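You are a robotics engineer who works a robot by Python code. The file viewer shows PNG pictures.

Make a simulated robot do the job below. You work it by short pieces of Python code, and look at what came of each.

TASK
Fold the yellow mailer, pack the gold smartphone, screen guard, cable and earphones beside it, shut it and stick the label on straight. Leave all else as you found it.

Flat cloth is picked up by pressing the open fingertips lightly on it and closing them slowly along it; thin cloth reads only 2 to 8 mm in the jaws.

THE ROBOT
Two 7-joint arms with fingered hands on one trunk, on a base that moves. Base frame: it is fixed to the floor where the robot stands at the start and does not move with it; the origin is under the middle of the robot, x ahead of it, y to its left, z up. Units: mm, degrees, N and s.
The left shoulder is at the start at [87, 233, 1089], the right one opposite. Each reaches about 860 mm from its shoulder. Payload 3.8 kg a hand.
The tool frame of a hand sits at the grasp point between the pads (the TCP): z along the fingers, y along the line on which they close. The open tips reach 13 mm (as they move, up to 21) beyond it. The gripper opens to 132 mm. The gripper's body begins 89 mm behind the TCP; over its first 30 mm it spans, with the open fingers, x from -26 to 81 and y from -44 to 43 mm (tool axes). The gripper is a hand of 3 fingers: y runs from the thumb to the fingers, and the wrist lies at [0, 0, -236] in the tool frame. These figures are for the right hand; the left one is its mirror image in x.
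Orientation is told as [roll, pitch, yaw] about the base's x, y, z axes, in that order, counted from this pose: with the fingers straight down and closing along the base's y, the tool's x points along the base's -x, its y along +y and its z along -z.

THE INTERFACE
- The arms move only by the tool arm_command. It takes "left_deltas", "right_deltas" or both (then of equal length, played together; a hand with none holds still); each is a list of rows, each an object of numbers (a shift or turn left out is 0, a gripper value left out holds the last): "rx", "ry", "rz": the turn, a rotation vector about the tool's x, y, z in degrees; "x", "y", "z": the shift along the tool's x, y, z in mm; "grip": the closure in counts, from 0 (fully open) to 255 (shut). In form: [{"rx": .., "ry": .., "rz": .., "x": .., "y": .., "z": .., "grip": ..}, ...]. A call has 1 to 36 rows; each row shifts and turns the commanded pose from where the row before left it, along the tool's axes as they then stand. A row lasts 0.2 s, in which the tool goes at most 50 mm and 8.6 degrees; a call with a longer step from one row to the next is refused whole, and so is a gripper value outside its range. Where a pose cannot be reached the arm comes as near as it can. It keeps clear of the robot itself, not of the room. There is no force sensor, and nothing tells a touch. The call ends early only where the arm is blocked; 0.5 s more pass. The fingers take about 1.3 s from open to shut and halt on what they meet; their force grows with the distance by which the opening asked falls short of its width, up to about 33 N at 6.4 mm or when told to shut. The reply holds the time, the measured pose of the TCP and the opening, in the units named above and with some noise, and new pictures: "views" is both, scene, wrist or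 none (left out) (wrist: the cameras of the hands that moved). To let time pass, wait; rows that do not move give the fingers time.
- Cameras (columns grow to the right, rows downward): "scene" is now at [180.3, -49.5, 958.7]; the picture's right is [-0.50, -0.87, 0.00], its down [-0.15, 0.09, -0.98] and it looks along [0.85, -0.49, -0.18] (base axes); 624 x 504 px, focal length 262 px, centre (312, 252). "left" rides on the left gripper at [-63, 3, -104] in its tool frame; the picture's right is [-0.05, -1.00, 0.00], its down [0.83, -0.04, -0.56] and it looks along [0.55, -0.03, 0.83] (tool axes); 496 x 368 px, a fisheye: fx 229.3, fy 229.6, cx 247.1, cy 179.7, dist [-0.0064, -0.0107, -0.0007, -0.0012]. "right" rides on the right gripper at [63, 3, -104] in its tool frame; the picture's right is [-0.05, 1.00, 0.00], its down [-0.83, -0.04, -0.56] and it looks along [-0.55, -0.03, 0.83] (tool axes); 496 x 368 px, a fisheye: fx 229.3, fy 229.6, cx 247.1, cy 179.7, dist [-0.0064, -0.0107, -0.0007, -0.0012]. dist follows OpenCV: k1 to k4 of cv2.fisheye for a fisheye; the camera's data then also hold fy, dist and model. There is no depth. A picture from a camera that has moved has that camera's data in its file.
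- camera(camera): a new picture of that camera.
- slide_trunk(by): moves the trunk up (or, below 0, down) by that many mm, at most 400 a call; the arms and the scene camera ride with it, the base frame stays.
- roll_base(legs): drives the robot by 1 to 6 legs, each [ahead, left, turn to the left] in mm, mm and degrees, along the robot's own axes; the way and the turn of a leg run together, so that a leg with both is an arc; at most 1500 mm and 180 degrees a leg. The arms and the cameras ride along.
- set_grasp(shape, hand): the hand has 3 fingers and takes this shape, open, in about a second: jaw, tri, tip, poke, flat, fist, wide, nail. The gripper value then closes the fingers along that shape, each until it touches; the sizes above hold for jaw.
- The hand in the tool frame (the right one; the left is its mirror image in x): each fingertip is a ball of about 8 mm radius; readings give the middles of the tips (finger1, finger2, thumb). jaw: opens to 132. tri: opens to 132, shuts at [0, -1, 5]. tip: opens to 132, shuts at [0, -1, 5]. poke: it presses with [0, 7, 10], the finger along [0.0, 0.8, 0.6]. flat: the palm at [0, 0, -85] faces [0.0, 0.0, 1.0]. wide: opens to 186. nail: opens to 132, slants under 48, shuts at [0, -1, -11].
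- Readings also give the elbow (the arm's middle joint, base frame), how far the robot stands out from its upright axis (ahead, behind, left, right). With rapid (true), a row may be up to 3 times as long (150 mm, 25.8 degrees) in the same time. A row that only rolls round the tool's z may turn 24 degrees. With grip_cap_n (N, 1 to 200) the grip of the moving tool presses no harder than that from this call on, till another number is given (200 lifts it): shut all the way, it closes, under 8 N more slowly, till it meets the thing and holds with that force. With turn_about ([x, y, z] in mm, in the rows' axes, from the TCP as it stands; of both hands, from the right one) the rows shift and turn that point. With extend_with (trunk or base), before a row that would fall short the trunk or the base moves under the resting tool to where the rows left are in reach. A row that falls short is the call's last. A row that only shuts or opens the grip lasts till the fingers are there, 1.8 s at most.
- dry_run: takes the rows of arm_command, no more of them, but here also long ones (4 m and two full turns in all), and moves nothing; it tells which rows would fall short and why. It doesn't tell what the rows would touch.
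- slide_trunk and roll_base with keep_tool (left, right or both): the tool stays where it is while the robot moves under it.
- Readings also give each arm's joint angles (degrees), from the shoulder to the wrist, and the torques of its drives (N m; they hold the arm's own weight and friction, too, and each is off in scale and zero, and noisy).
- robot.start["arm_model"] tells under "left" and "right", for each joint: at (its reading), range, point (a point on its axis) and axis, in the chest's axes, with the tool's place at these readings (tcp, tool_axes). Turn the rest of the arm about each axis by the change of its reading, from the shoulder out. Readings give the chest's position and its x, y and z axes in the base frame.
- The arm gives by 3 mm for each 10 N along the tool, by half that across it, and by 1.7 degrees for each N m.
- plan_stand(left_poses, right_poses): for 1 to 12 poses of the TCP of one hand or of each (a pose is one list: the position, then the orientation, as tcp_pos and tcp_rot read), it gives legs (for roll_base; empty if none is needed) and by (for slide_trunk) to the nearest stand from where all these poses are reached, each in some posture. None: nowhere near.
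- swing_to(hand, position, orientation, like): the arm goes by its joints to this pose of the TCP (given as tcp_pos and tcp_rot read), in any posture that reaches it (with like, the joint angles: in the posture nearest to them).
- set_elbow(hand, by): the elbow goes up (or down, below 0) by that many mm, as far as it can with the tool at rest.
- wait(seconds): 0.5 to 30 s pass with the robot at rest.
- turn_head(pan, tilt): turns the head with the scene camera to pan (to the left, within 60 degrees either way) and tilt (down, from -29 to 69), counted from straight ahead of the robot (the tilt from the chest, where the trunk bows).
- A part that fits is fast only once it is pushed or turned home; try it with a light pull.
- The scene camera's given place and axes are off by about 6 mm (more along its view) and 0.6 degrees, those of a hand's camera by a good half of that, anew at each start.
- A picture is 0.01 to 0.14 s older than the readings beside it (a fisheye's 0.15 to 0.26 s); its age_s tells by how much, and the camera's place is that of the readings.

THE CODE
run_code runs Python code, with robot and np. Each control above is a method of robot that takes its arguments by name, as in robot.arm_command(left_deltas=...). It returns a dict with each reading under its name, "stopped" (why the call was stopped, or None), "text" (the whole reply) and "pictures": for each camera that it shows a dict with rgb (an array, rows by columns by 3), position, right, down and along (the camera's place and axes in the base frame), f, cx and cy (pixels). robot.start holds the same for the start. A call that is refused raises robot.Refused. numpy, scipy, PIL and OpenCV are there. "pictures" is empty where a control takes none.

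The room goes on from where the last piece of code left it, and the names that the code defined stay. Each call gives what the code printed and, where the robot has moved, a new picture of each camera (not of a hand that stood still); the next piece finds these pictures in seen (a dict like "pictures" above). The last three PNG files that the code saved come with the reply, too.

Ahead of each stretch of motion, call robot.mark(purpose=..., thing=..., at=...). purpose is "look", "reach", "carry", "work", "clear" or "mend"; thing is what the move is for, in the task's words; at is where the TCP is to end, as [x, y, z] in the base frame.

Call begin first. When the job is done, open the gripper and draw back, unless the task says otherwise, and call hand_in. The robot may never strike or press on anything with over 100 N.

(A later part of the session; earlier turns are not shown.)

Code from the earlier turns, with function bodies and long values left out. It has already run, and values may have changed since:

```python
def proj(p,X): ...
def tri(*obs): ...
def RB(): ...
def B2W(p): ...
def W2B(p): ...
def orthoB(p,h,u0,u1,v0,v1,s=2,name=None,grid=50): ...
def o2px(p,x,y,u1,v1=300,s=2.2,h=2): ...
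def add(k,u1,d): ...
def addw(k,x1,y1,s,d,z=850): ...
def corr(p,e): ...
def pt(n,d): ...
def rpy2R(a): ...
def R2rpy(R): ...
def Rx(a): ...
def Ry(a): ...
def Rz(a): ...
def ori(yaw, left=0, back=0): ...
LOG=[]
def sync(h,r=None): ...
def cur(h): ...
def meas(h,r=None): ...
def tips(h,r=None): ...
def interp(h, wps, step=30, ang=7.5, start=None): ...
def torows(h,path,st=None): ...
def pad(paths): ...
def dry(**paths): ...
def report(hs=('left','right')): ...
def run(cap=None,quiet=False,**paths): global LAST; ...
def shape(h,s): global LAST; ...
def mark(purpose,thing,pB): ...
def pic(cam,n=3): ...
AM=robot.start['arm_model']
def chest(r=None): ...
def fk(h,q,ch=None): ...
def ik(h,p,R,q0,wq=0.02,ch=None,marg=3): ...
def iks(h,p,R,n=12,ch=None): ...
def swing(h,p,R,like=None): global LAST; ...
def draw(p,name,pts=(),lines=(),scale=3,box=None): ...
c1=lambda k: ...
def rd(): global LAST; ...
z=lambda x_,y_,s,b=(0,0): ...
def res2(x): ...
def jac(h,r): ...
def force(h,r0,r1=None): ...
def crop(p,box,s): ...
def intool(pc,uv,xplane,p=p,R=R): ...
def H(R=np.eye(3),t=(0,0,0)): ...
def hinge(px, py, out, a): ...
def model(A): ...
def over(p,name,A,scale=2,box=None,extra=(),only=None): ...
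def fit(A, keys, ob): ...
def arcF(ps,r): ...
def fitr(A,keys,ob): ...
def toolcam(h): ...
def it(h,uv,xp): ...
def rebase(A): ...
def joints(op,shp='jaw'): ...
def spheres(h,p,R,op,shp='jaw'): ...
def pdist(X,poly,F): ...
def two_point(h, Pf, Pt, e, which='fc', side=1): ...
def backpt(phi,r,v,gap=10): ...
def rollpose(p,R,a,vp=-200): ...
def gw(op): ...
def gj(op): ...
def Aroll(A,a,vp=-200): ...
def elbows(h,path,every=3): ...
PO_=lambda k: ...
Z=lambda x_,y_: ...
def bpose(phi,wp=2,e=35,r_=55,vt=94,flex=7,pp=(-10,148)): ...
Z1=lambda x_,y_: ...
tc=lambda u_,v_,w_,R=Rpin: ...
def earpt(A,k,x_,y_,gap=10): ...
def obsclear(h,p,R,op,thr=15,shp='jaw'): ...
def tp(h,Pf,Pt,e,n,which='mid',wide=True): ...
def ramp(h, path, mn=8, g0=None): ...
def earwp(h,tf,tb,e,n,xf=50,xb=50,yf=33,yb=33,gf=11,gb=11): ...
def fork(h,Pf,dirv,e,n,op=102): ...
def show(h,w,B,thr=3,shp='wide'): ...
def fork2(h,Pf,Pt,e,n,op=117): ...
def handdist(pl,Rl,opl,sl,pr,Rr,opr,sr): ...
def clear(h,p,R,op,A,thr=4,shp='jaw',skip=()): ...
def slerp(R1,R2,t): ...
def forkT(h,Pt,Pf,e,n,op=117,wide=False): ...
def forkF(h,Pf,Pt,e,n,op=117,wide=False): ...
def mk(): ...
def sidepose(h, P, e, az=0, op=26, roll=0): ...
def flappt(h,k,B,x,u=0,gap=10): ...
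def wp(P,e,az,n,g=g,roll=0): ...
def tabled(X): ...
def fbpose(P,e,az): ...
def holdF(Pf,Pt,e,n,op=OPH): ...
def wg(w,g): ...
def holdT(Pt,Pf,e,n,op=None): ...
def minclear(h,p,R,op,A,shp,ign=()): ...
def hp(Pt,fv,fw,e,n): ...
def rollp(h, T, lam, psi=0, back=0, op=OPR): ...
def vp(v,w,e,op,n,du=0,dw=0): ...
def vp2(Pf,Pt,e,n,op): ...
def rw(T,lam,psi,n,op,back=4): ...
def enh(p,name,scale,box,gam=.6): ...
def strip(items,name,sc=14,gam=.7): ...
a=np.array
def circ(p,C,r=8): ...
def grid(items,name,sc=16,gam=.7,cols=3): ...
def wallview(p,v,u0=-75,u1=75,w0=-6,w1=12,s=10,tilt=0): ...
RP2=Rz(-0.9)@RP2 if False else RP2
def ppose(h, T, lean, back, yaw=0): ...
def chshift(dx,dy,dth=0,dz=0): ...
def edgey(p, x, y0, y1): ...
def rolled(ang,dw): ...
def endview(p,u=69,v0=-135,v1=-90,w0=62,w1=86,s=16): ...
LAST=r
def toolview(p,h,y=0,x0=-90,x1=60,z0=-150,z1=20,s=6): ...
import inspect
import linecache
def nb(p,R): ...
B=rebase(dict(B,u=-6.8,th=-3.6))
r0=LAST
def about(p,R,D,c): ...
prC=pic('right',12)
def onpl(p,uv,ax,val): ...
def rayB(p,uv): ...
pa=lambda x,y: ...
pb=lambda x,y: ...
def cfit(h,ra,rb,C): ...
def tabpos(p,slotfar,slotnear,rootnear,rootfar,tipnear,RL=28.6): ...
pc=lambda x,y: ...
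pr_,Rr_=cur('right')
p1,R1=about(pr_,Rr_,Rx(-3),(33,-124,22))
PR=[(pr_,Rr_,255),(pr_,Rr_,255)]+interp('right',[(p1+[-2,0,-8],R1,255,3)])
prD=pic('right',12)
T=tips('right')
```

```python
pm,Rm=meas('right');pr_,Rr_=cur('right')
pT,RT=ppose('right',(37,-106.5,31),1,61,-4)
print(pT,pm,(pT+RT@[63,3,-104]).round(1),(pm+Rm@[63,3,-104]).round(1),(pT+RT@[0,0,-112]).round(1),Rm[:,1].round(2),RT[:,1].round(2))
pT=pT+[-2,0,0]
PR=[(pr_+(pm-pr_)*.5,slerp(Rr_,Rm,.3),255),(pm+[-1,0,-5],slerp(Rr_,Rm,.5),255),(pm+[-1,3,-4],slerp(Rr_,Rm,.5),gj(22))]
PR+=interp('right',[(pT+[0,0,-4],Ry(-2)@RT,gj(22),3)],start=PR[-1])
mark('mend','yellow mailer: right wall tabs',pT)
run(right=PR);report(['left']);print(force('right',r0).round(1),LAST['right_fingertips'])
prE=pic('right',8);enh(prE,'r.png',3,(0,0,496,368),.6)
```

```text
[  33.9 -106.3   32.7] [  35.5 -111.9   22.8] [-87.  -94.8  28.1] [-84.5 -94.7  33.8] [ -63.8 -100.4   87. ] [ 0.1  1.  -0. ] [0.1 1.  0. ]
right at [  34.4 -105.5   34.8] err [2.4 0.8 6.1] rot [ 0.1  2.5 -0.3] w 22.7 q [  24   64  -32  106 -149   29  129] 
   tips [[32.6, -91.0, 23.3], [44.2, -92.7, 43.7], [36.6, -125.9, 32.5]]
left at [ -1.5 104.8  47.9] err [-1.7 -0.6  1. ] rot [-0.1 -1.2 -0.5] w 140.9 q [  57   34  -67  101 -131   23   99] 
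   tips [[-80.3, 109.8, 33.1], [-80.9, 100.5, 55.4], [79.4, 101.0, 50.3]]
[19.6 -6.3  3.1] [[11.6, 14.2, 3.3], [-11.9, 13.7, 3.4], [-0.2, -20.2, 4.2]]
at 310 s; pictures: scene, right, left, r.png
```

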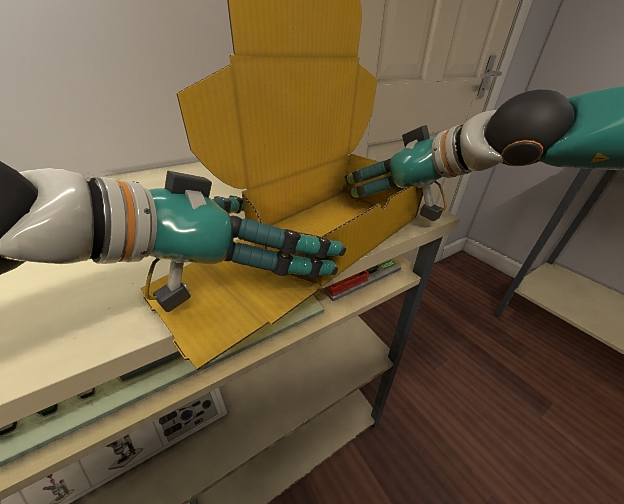

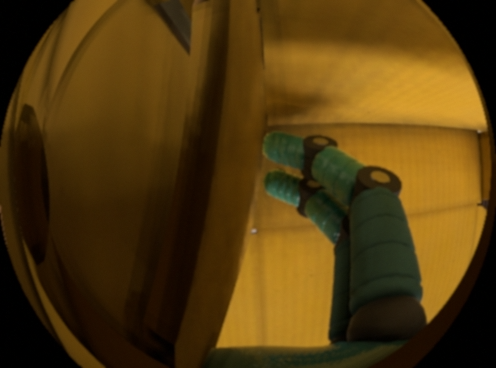

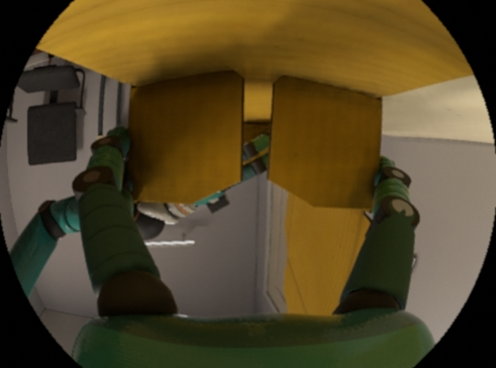

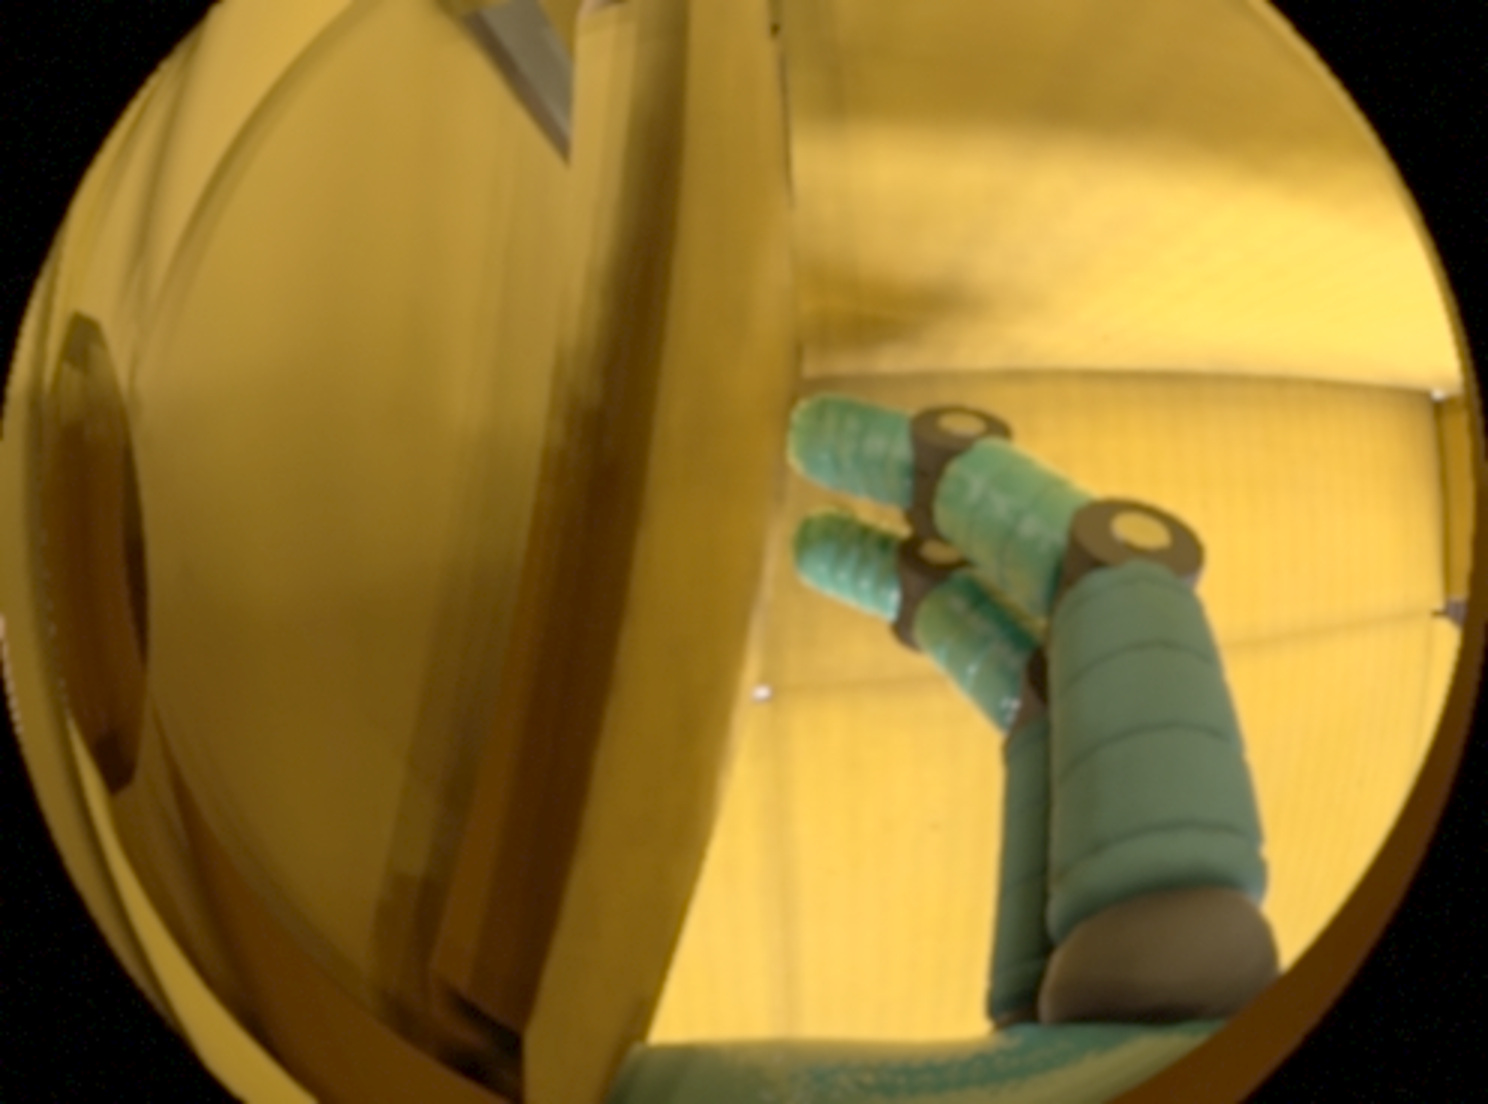

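```python
pr_,Rr_=cur('right')
p1,R1=about(pr_,Ry(2)@Rr_,Rz(-2),(-68,-100,72));p1=p1+[-1,-3,3]
PR=[(pr_+(p1-pr_)*t,slerp(Rr_,R1,t),gj(g)) for t,g in((.4,15),(.8,7),(1,0),(1,0),(1,0))]
run(right=PR,cap=200);report(['left']);r3=LAST;print(LAST['right_fingertips'])
prF=pic('right',10);enh(prF,'r.png',3,(0,0,496,368),.6)
ps=pic('scene',8);over(ps,'s.png',dict(B,oR=90,iR=120),5,(190,130,470,340))
```

```text
right at [  32.5 -112.5   34.2] err [1.8 0.3 2.5] rot [-0.   1.3 -0.8] w 14.3 q [  23   62  -29  106 -151   32  128] 
   tips [[28.1, -107.1, 23.4], [41.6, -107.3, 43.2], [32.6, -126.2, 33.0]]
left at [ -1.9 103.4  47.5] err [-2.1 -2.1  0.6] rot [-0.2 -0.7 -0.4] w 139.9 q [  57   34  -67  101 -131   23   99] 
   tips [[-80.9, 108.3, 33.5], [-81.0, 98.8, 55.3], [79.0, 99.6, 49.2]]
[[11.9, 4.7, 1.2], [-12.0, 6.3, 2.8], [0.0, -13.6, 2.0]]
at 312 s; pictures: scene, right, r.png, s.png
```

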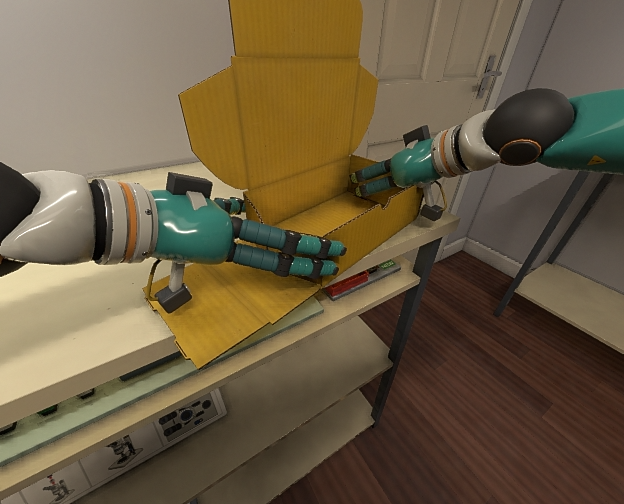

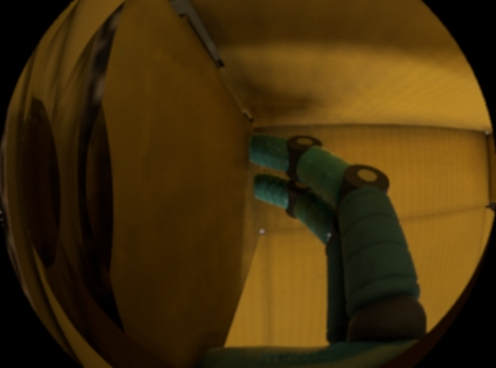

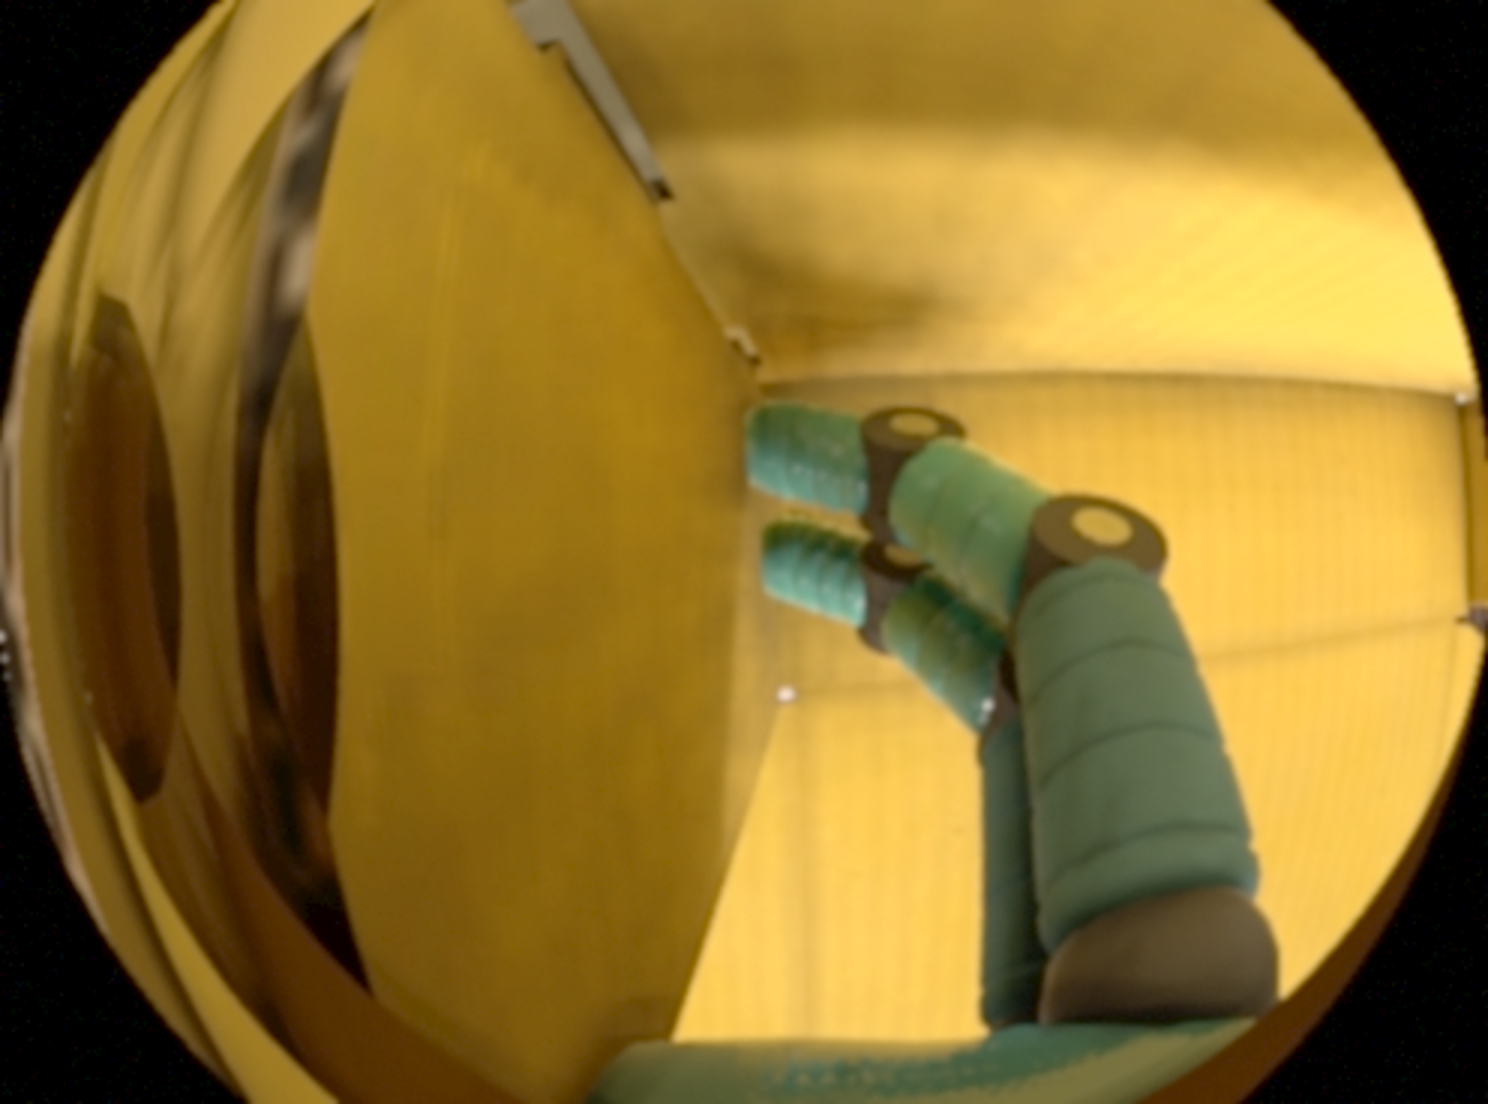

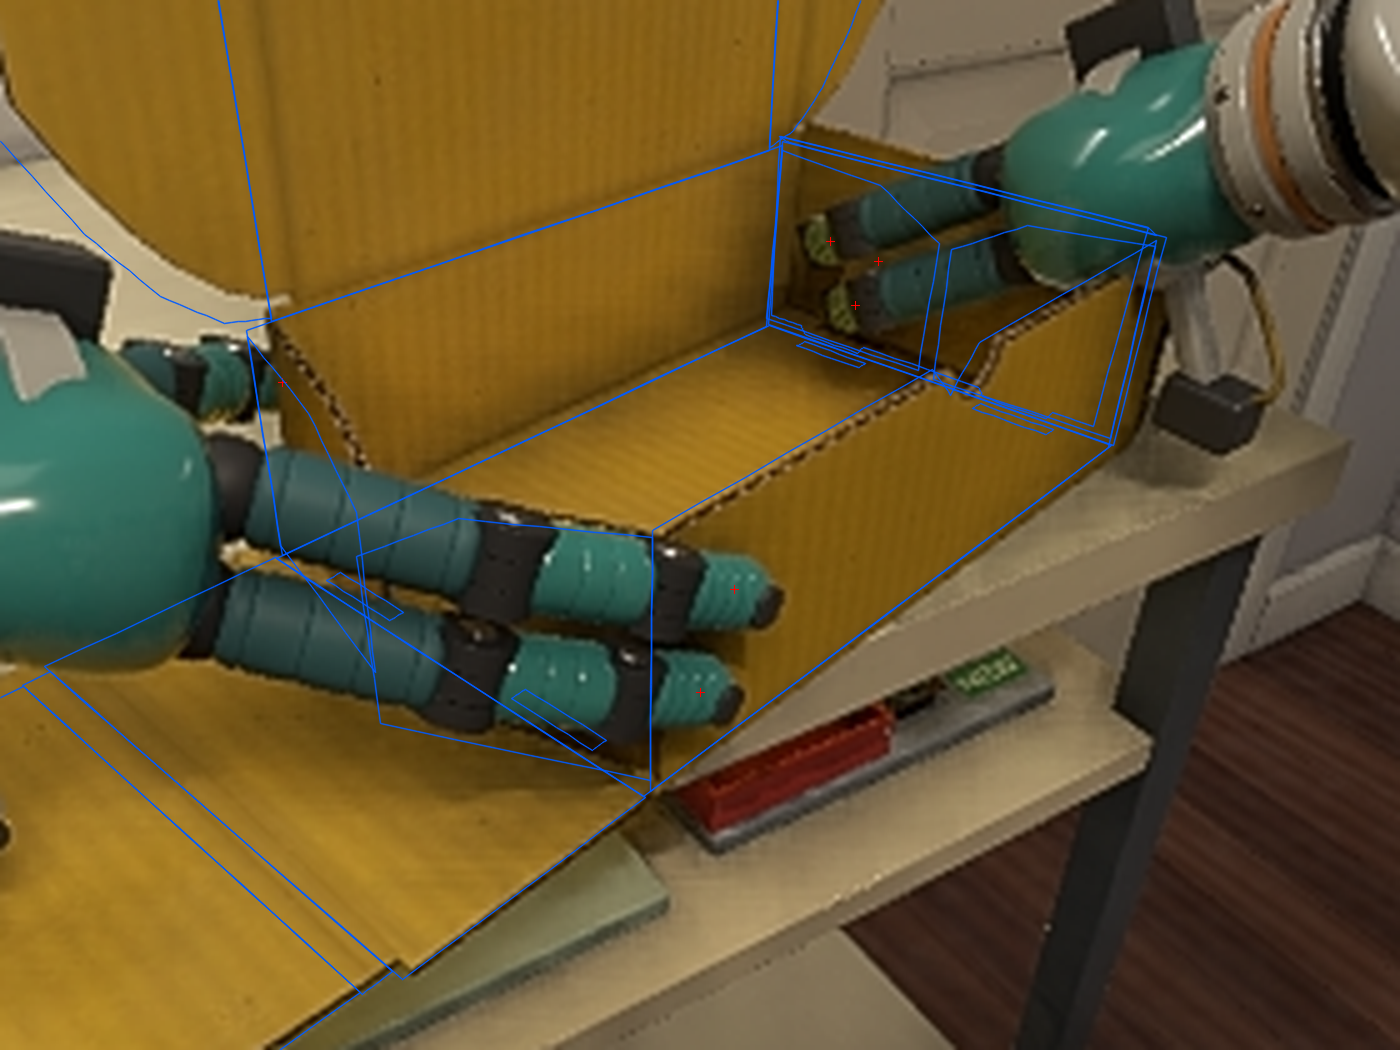

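```python
pr_,Rr_=cur('right')
p1,R1=about(pr_,Rr_,Ry(1),(-73,-100,0));p1=p1+[-1,0,-24];print(p1)
PR=interp('right',[(p1,R1,255,6)])
mark('work','yellow mailer: right wall tabs',p1)
run(right=PR);report(['left']);print(force('right',r3).round(1),LAST['right_fingertips'])
prG=pic('right',10)
grid([(prF,(160,0,300,170)),(prG,(160,0,300,170))],'r.png',7,.8,2)
ps=pic('scene',8);over(ps,'s.png',dict(B,oR=90,iR=120),5,(190,130,470,340))
```

```text
[  30.2 -112.8    5.9]
right at [  32.6 -111.1   31.2] err [ 2.4  1.7 25.3] rot [-0.6  2.4 -0.4] w 14.2 q [  25   62  -31  105 -148   34  126] 
   tips [[27.9, -105.8, 20.5], [42.1, -105.8, 39.9], [32.8, -124.8, 30.1]]
left at [ -1.1 105.6  45.4] err [-1.4  0.1 -1.5] rot [-0.1  0.4  0.1] w 140.0 q [  56   34  -67  100 -130   22   99] 
   tips [[-80.4, 109.8, 32.8], [-80.1, 100.3, 54.6], [79.8, 102.5, 45.6]]
[-3.5 -1.4 38.3] [[11.9, 4.7, 1.2], [-12.0, 6.3, 2.8], [0.0, -13.6, 2.0]]
at 313 s; pictures: scene, right, r.png, s.png
```

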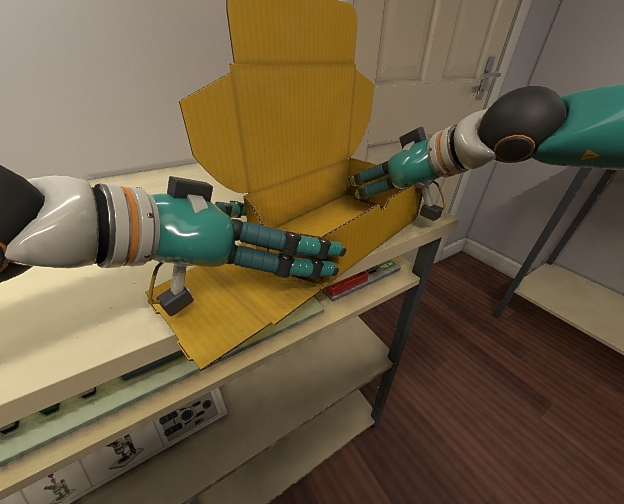

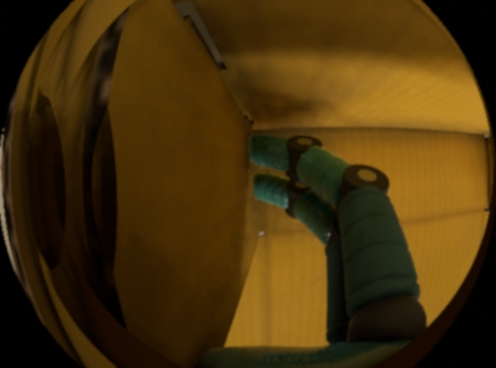

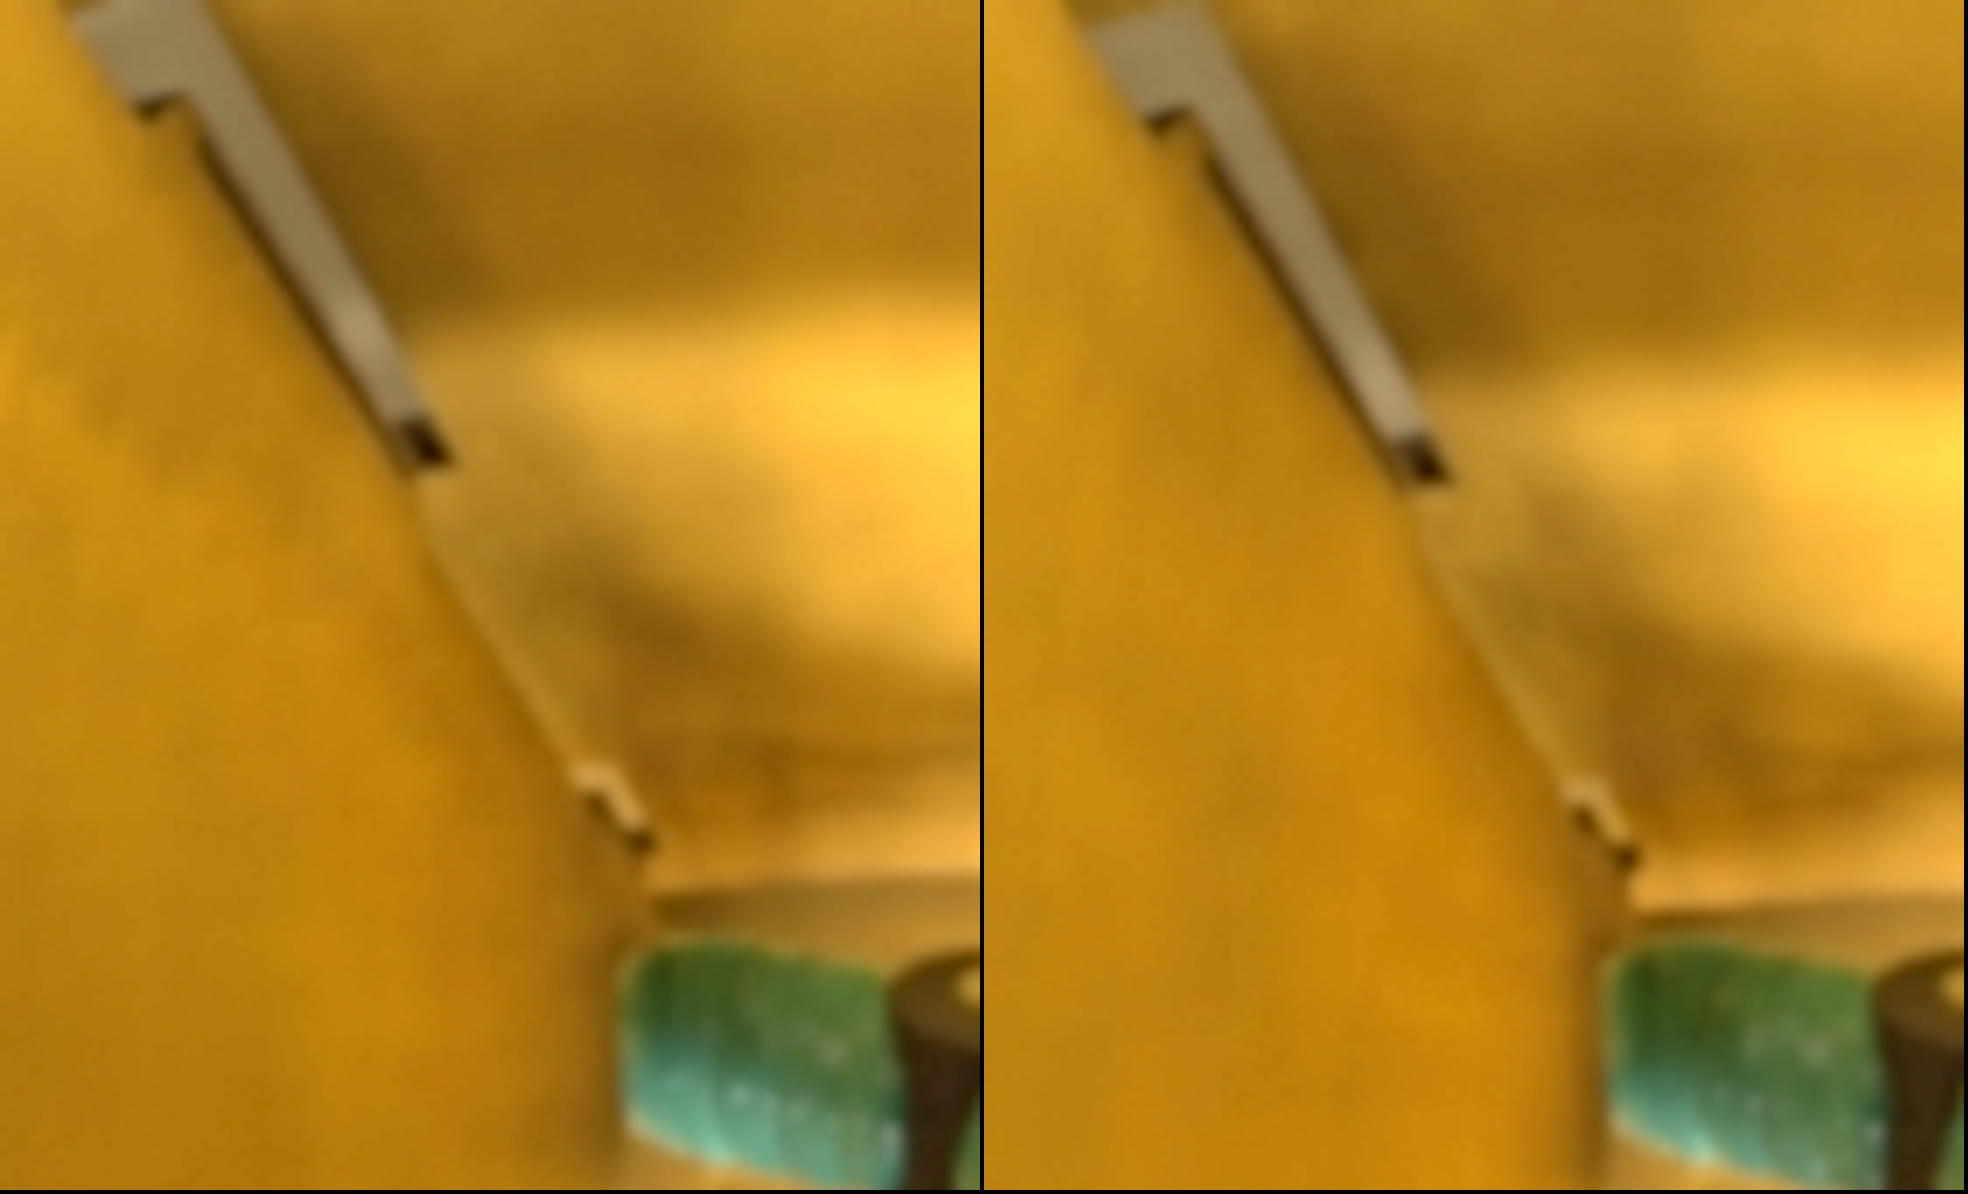

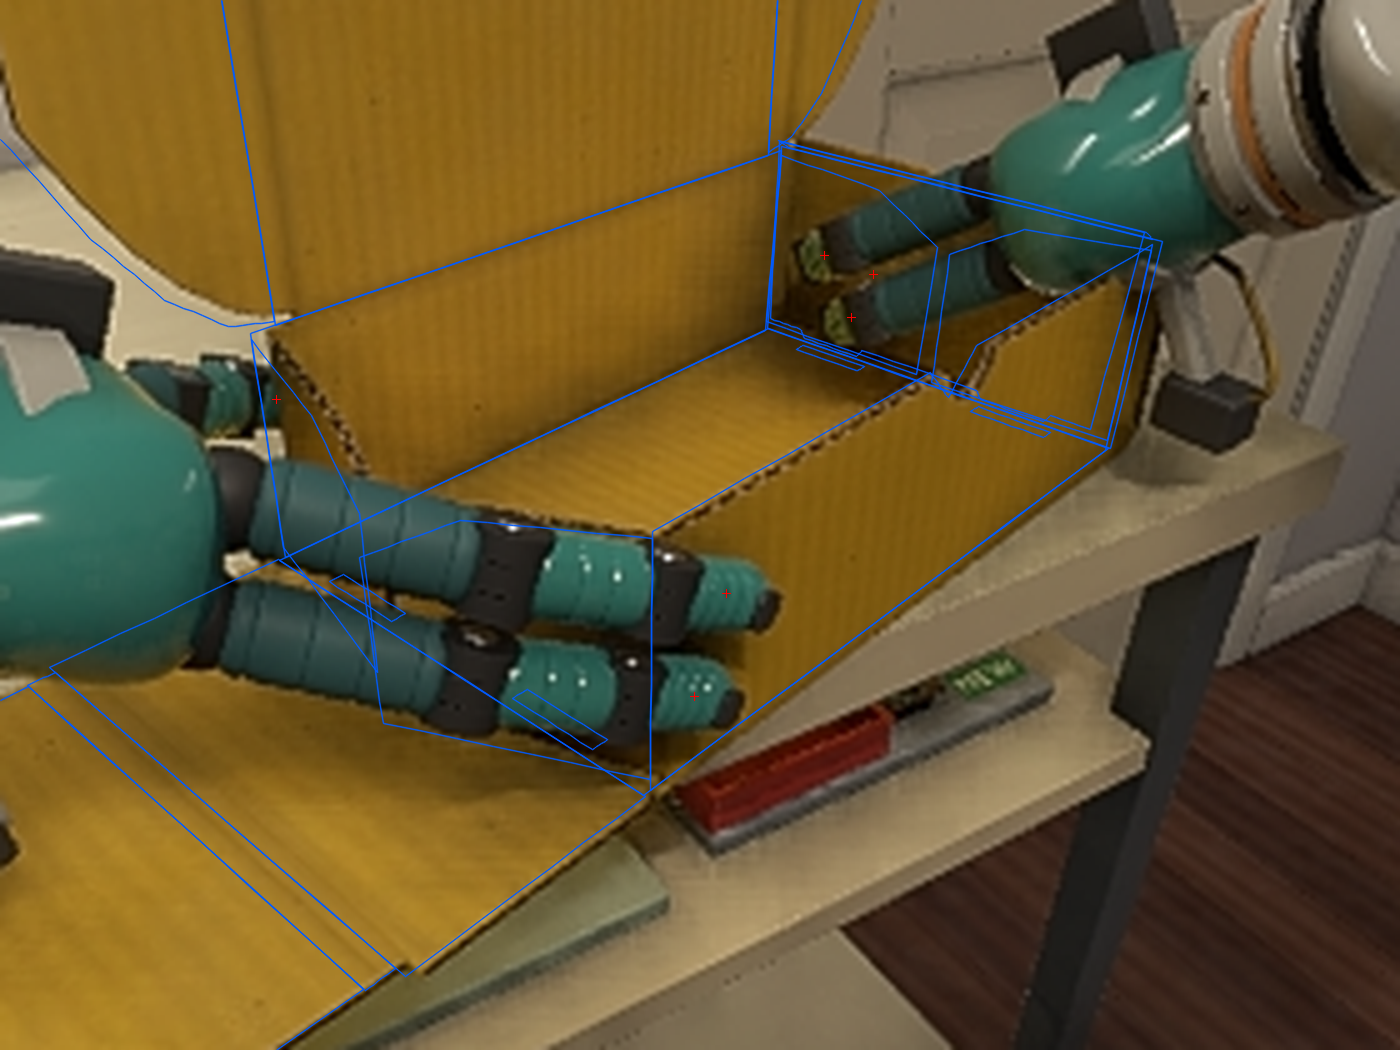

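```python
prG=pic('right',20)
grid([(prG,(165,0,210,40)),(prG,(200,50,245,90))],'r.png',22,1,2)
grid([(prF,(165,0,210,40)),(prF,(200,50,245,90))],'r2.png',22,1,2)
```

```text
at 313 s; pictures: r.png, r2.png
```

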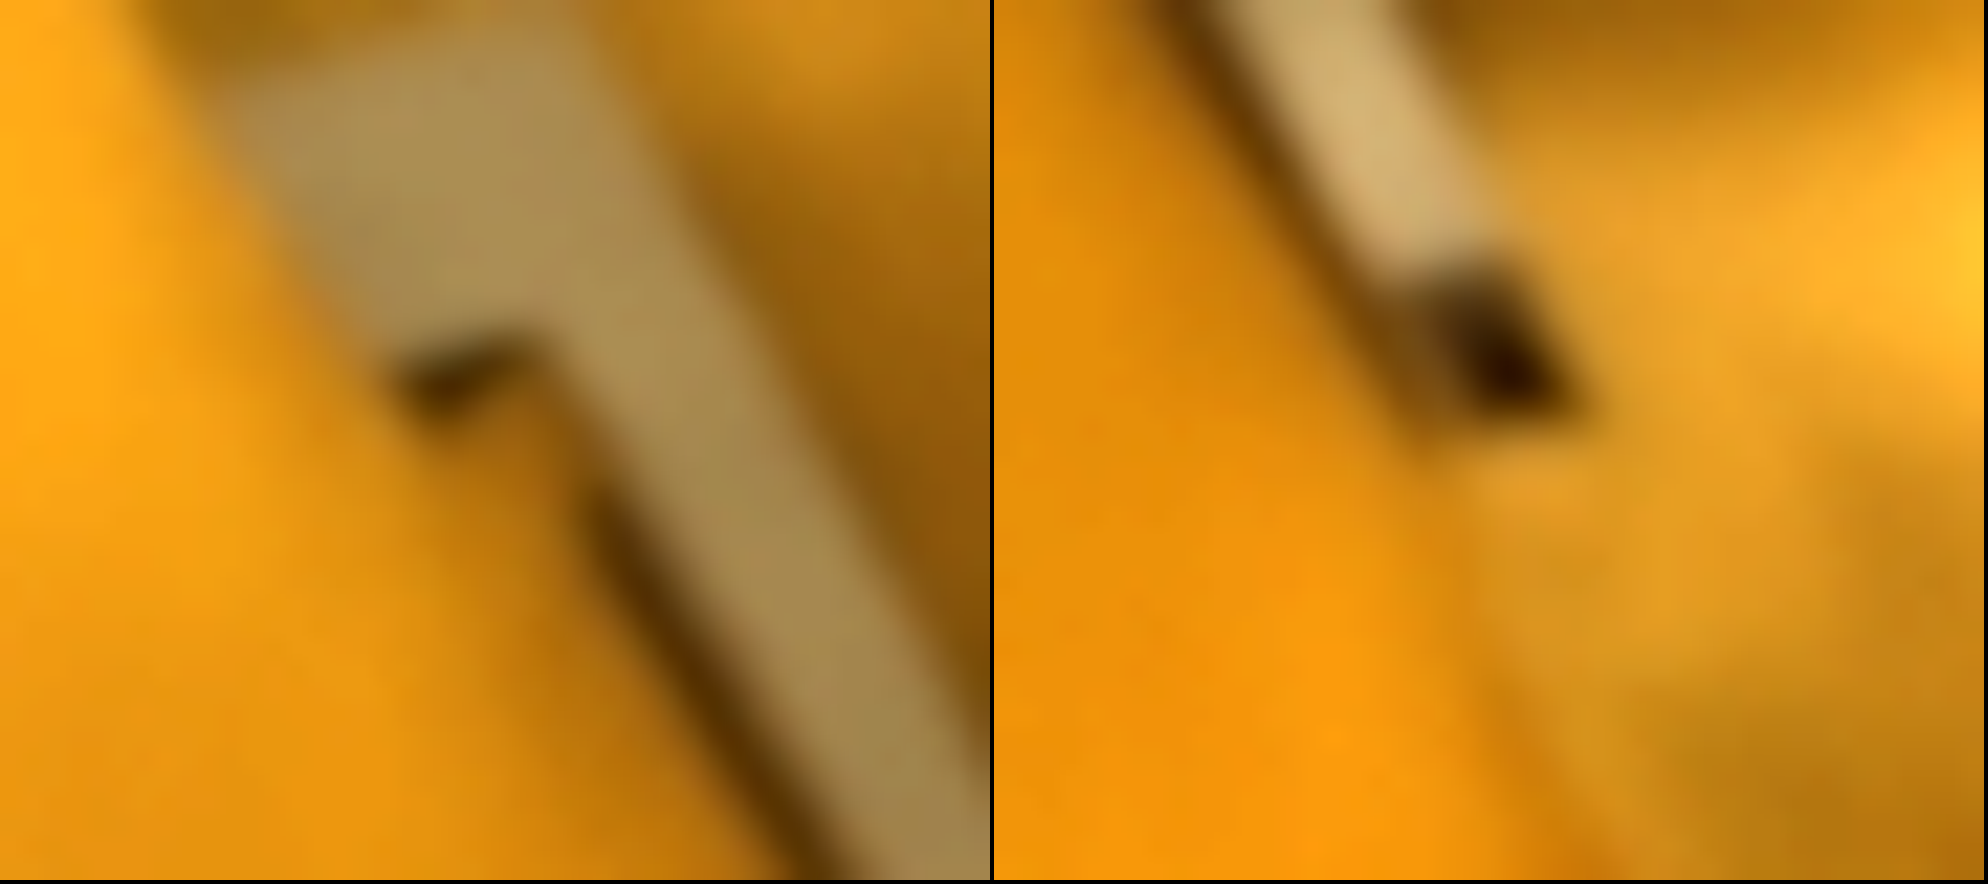

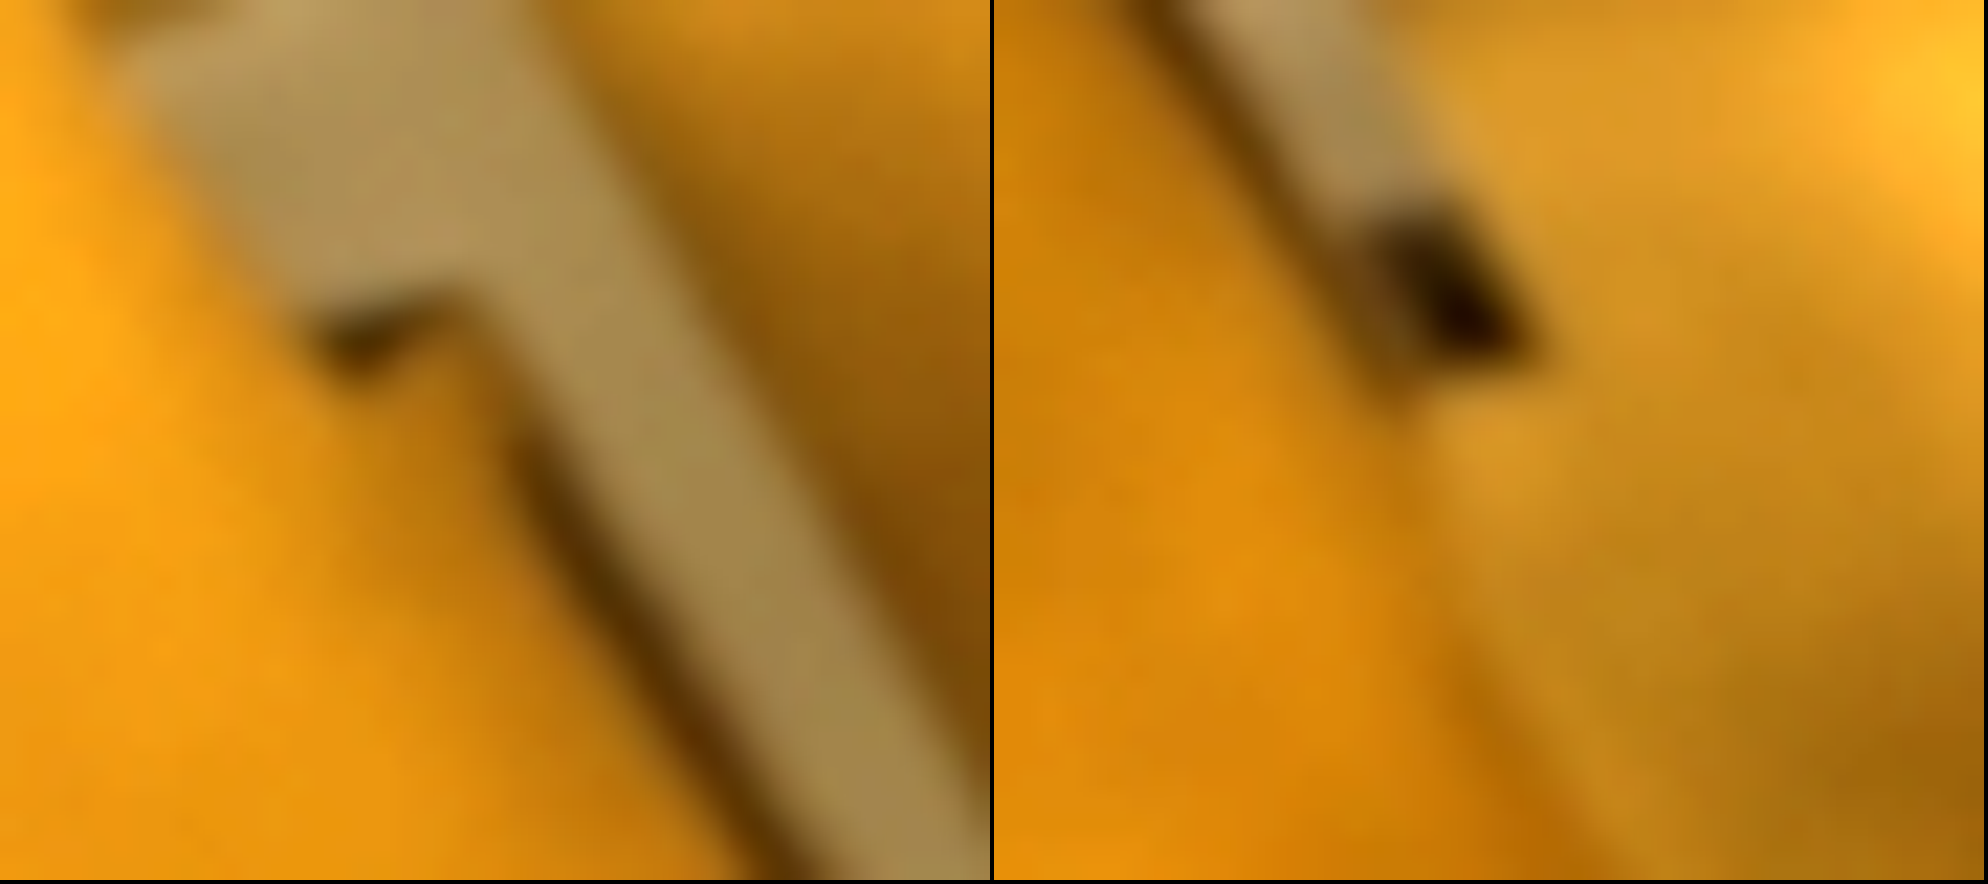

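```python
n_=lambda x,y:(165+x/22-.5,y/22-.5);f_=lambda x,y:(200+(x-994)/22-.5,50+y/22-.5)
g_=lambda x,y:(160+(x-984)/7-.5,y/7-.5)
p=prG;print(W2B(p['position']))
for fl in(2,):
  sn=onpl(p,n_(330,62),2,fl);sf=onpl(p,f_(1590,425),2,fl);si=onpl(p,n_(600,50),2,fl);print('slot',sn,si,sf,'mid',(sn[0]+sf[0])/2,'back slot',onpl(p,g_(1595,778),2,fl),onpl(p,g_(1640,865),2,fl),'crease',onpl(p,g_(1700,915),2,fl))
  for w in np.arange(1,7.1,1):
    rn,rf=onpl(p,n_(430,430),2,w),onpl(p,f_(1485,660),2,w);bn,bf=onpl(p,n_(585,490),2,w),onpl(p,f_(1420,460),2,w);tn=onpl(p,n_(545,335),2,w)
    print(w,'root',rn[:2].round(1),rf[:2].round(1),round((rn[0]+rf[0])/2,1),'band',bn[:2].round(1),bf[:2].round(1),round((bn[0]+bf[0])/2,1),'tip',tn[:2].round(1))
```

```text
[-87.5 -97.   30.5]
slot [ -60.5 -110.7    2. ] [ -59.8 -108.8    2. ] [ -31.1 -109.6    2. ] mid -45.813411556040506 back slot [  13.9 -110.8    2. ] [  41.6 -111.2    2. ] crease [  66.  -108.4    2. ]
1.0 root [ -54.5 -112.4] [ -22.1 -113.2] -38.3 band [ -53.1 -111.5] [ -28.8 -112.4] -41.0 tip [ -55.4 -111. ]
2.0 root [ -55.6 -111.9] [ -24.3 -112.7] -39.9 band [ -54.3 -111. ] [ -30.8 -111.8] -42.5 tip [ -56.5 -110.5]
3.0 root [ -56.7 -111.3] [ -26.5 -112.1] -41.6 band [ -55.4 -110.5] [ -32.8 -111.3] -44.1 tip [ -57.6 -110. ]
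4.0 root [ -57.9 -110.8] [ -28.7 -111.6] -43.3 band [ -56.6 -110. ] [ -34.8 -110.8] -45.7 tip [ -58.7 -109.6]
5.0 root [ -59.  -110.3] [ -30.9 -111. ] -45.0 band [ -57.8 -109.5] [ -36.8 -110.3] -47.3 tip [ -59.8 -109.1]
6.0 root [ -60.1 -109.8] [ -33.2 -110.5] -46.6 band [ -58.9 -109. ] [ -38.8 -109.8] -48.9 tip [ -60.8 -108.6]
7.0 root [ -61.2 -109.2] [ -35.4 -109.9] -48.3 band [ -60.1 -108.5] [ -40.8 -109.2] -50.4 tip [ -61.9 -108.1]
at 313 s; pictures: none, as the robot has not moved
```

```python
print(RP2.round(2))
for r in LOG:
    if r['t'] in(235.8,237.3,239.1,242.1,243.2,262.5,264.7,267.4) or 233<r['t']<244 or 260<r['t']<268:
        print(r['t'],r['left_tcp_pos'],r['left_tcp_rot'],np.round(r['left_joint angles']).astype(int),np.round(r['left_joint torques'],1))
print([AM['left']['range'],AM['right']['range']])
```

```text
[[ 0.1 -1.  -0. ]
 [-0.5 -0.1 -0.8]
 [ 0.8  0.1 -0.5]]
234.3 [594.6, -550.7, 951.6] [13.5, 56.9, 122.9] [  70   19  -70  104 -132   41  120] [14.5  2.2  7.   2.1 -0.2 -0.4 -0. ]
235.8 [596.3, -552.0, 939.5] [11.4, 58.5, 120.7] [  68   18  -70  103 -135   39  118] [ 5.9  6.2 -3.4 -2.9  1.   3.6  0.6]
237.3 [595.4, -553.3, 940.6] [11.5, 58.9, 120.8] [  67   18  -70  103 -135   38  118] [ 3.2  5.9 -5.3 -3.4  1.2  4.3  0.5]
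239.1 [595.2, -553.8, 940.5] [11.5, 58.9, 120.8] [  67   18  -70  103 -135   38  118] [ 3.9  5.9 -4.8 -3.7  1.   4.2  0.6]
240.0 [595.1, -553.8, 938.8] [11.6, 58.9, 120.8] [  67   18  -70  103 -135   38  118] [ 4.5  7.2 -5.5 -3.6  1.2  4.1  0.4]
240.9 [595.3, -553.7, 938.7] [11.6, 58.9, 120.8] [  67   18  -70  103 -135   38  118] [ 3.9  5.7 -4.7 -3.4  1.   4.2  0.5]
242.1 [594.2, -552.4, 939.2] [11.7, 59.2, 120.8] [  67   18  -70  103 -135   38  118] [ 3.4  7.  -7.3 -3.2  1.4  4.8  0.7]
243.2 [596.6, -551.9, 937.8] [11.7, 59.9, 120.9] [  67   19  -71  102 -136   36  118] [ -1.7   7.8 -12.9  -6.    2.    7.1   0.5]
260.6 [600.1, -562.3, 950.5] [13.5, 57.0, 123.8] [  68   16  -68  102 -134   42  119] [14.4  2.   6.4  3.  -0.1 -0.4 -0. ]
262.5 [599.4, -564.4, 939.5] [12.8, 59.9, 122.9] [  66   16  -69  100 -137   38  118] [ -1.5   5.8 -12.5  -4.6   2.2   6.5   0.3]
264.7 [599.6, -564.4, 939.5] [12.6, 59.8, 122.7] [  66   16  -69  100 -137   39  118] [  0.6   5.6 -10.8  -5.1   1.8   5.8   0.2]
265.9 [598.8, -565.7, 938.1] [12.8, 59.5, 122.8] [  66   16  -69  100 -136   39  118] [  0.8   5.5 -10.4  -5.5   1.8   5.8   0.5]
267.4 [602.5, -565.8, 940.9] [12.8, 60.8, 122.6] [  66   16  -69  101 -137   38  117] [11.8  0.8  3.6  1.7  0.2  0.   0. ]
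[[[-66.0, 170.0], [-23.0, 147.0], [-147.0, 147.0], [2.0, 144.0], [-164.0, 164.0], [-115.0, 115.0], [-172.0, 172.0]], [[-66.0, 170.0], [-23.0, 147.0], [-147.0, 147.0], [2.0, 144.0], [-164.0, 164.0], [-115.0, 115.0], [-172.0, 172.0]]]
at 313 s; pictures: none, as the robot has not moved
```

```python
def Rtop(lam,back=0,s=1):
    z=a([0,-s*np.sin(np.radians(lam)),-np.cos(np.radians(lam))]);x=a([1.,0,0]);return Ry(-back)@np.stack([x,np.cross(z,x),z],1)
RT_=Rtop(27,4)
ridge=a([5,-107.5,75.]);pP=ridge+[0,0,8]-RT_@[0,8,5];print(pP)
A=dict(B,u=-4,v=-3,f=91,b=91,oR=90,sR=70,iR=111)
pl_,Rl_=cur('left')
W=[(pl_+[0,10,4],Rl_,gw(176),2),(pl_+[0,55,28],Rl_,gw(176),2),(a([-5,170,120.]),slerp(Rl_,RT_,.2),gw(60),3),(a([-5,70,135.]),slerp(Rl_,RT_,.6),255,5),(a([0,-60,122.]),RT_,255,5),(pP+[0,0,12],RT_,255,2),(pP+[0,0,-25],RT_,255,3)]
PL=interp('left',W)
for w in PL[:-2]:
    op=186*(1-w[2]/255);c=clear('left',w[0],w[1],op,A,8,'wide');hd=handdist(w[0],w[1],op,'wide',*meas('right'),6,'jaw');(c or hd[0]<15) and print(w[0].round(),round(op),c,hd)
dry(left=PL);elbows('left',PL)
```

```text
[  4.9 -98.1  83.8]
[  2. -79. 109.] 0 {} (11, 'fcL0', 'block')
[  5. -98.  96.] 0 {} (6, 'thL0', 'fbL2')
[  5. -98.  83.] 0 {'fctip:sR': 1, 'fcL0:sR': 7, 'fbtip:sR': 3, 'fctip:iR': 1, 'fcL0:iR': 7, 'fbtip:iR': 3} (-3, 'thL1', 'fbL2')
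left hand would fall short: row 18, 19, 22 (row 18: the arm is stretched; short by 6.0 mm and 0.0 degrees; the last pose is in reach with the trunk moved by -50.0 mm; with extend_with the robot looks for a place from which the rows are in reach)
left fingertips at the last pose, as now bent (base frame): [[634.0, -632.0, 936.0], [657.0, -622.0, 938.0], [593.0, -493.0, 867.0]]
0 [  57   35  -67  101 -130   22   99] 0.0 elbow [  5. 623. 177.] wrist [  4. 325. 148.]
3 [  55   45  -65  112 -128   24  100] 0.0 elbow [  8. 673. 196.] wrist [  4. 375. 174.]
6 [  53   42  -54  121 -135   47  125] 0.0 elbow [  5. 664. 186.] wrist [-24. 372. 241.]
9 [  61   26  -51  112 -138   66  147] 0.0 elbow [  7. 567. 184.] wrist [-41. 288. 280.]
12 [  70   11  -49   92 -135   76  163] 0.0 elbow [-10. 471. 208.] wrist [-41. 192. 313.]
15 [  82   -7  -41   56 -133   77  169] 0.0 elbow [-64. 371. 257.] wrist [-24.  83. 329.]
18 [103 -20 -72  11 -87  54 160] 16.5 elbow [-141.  305.  326.] wrist [-22.  32. 299.]
21 [101 -20 -90  12 -71  48 160] 19.6 elbow [-139.  309.  307.] wrist [-23.  37. 262.]
at 313 s; pictures: scene
```

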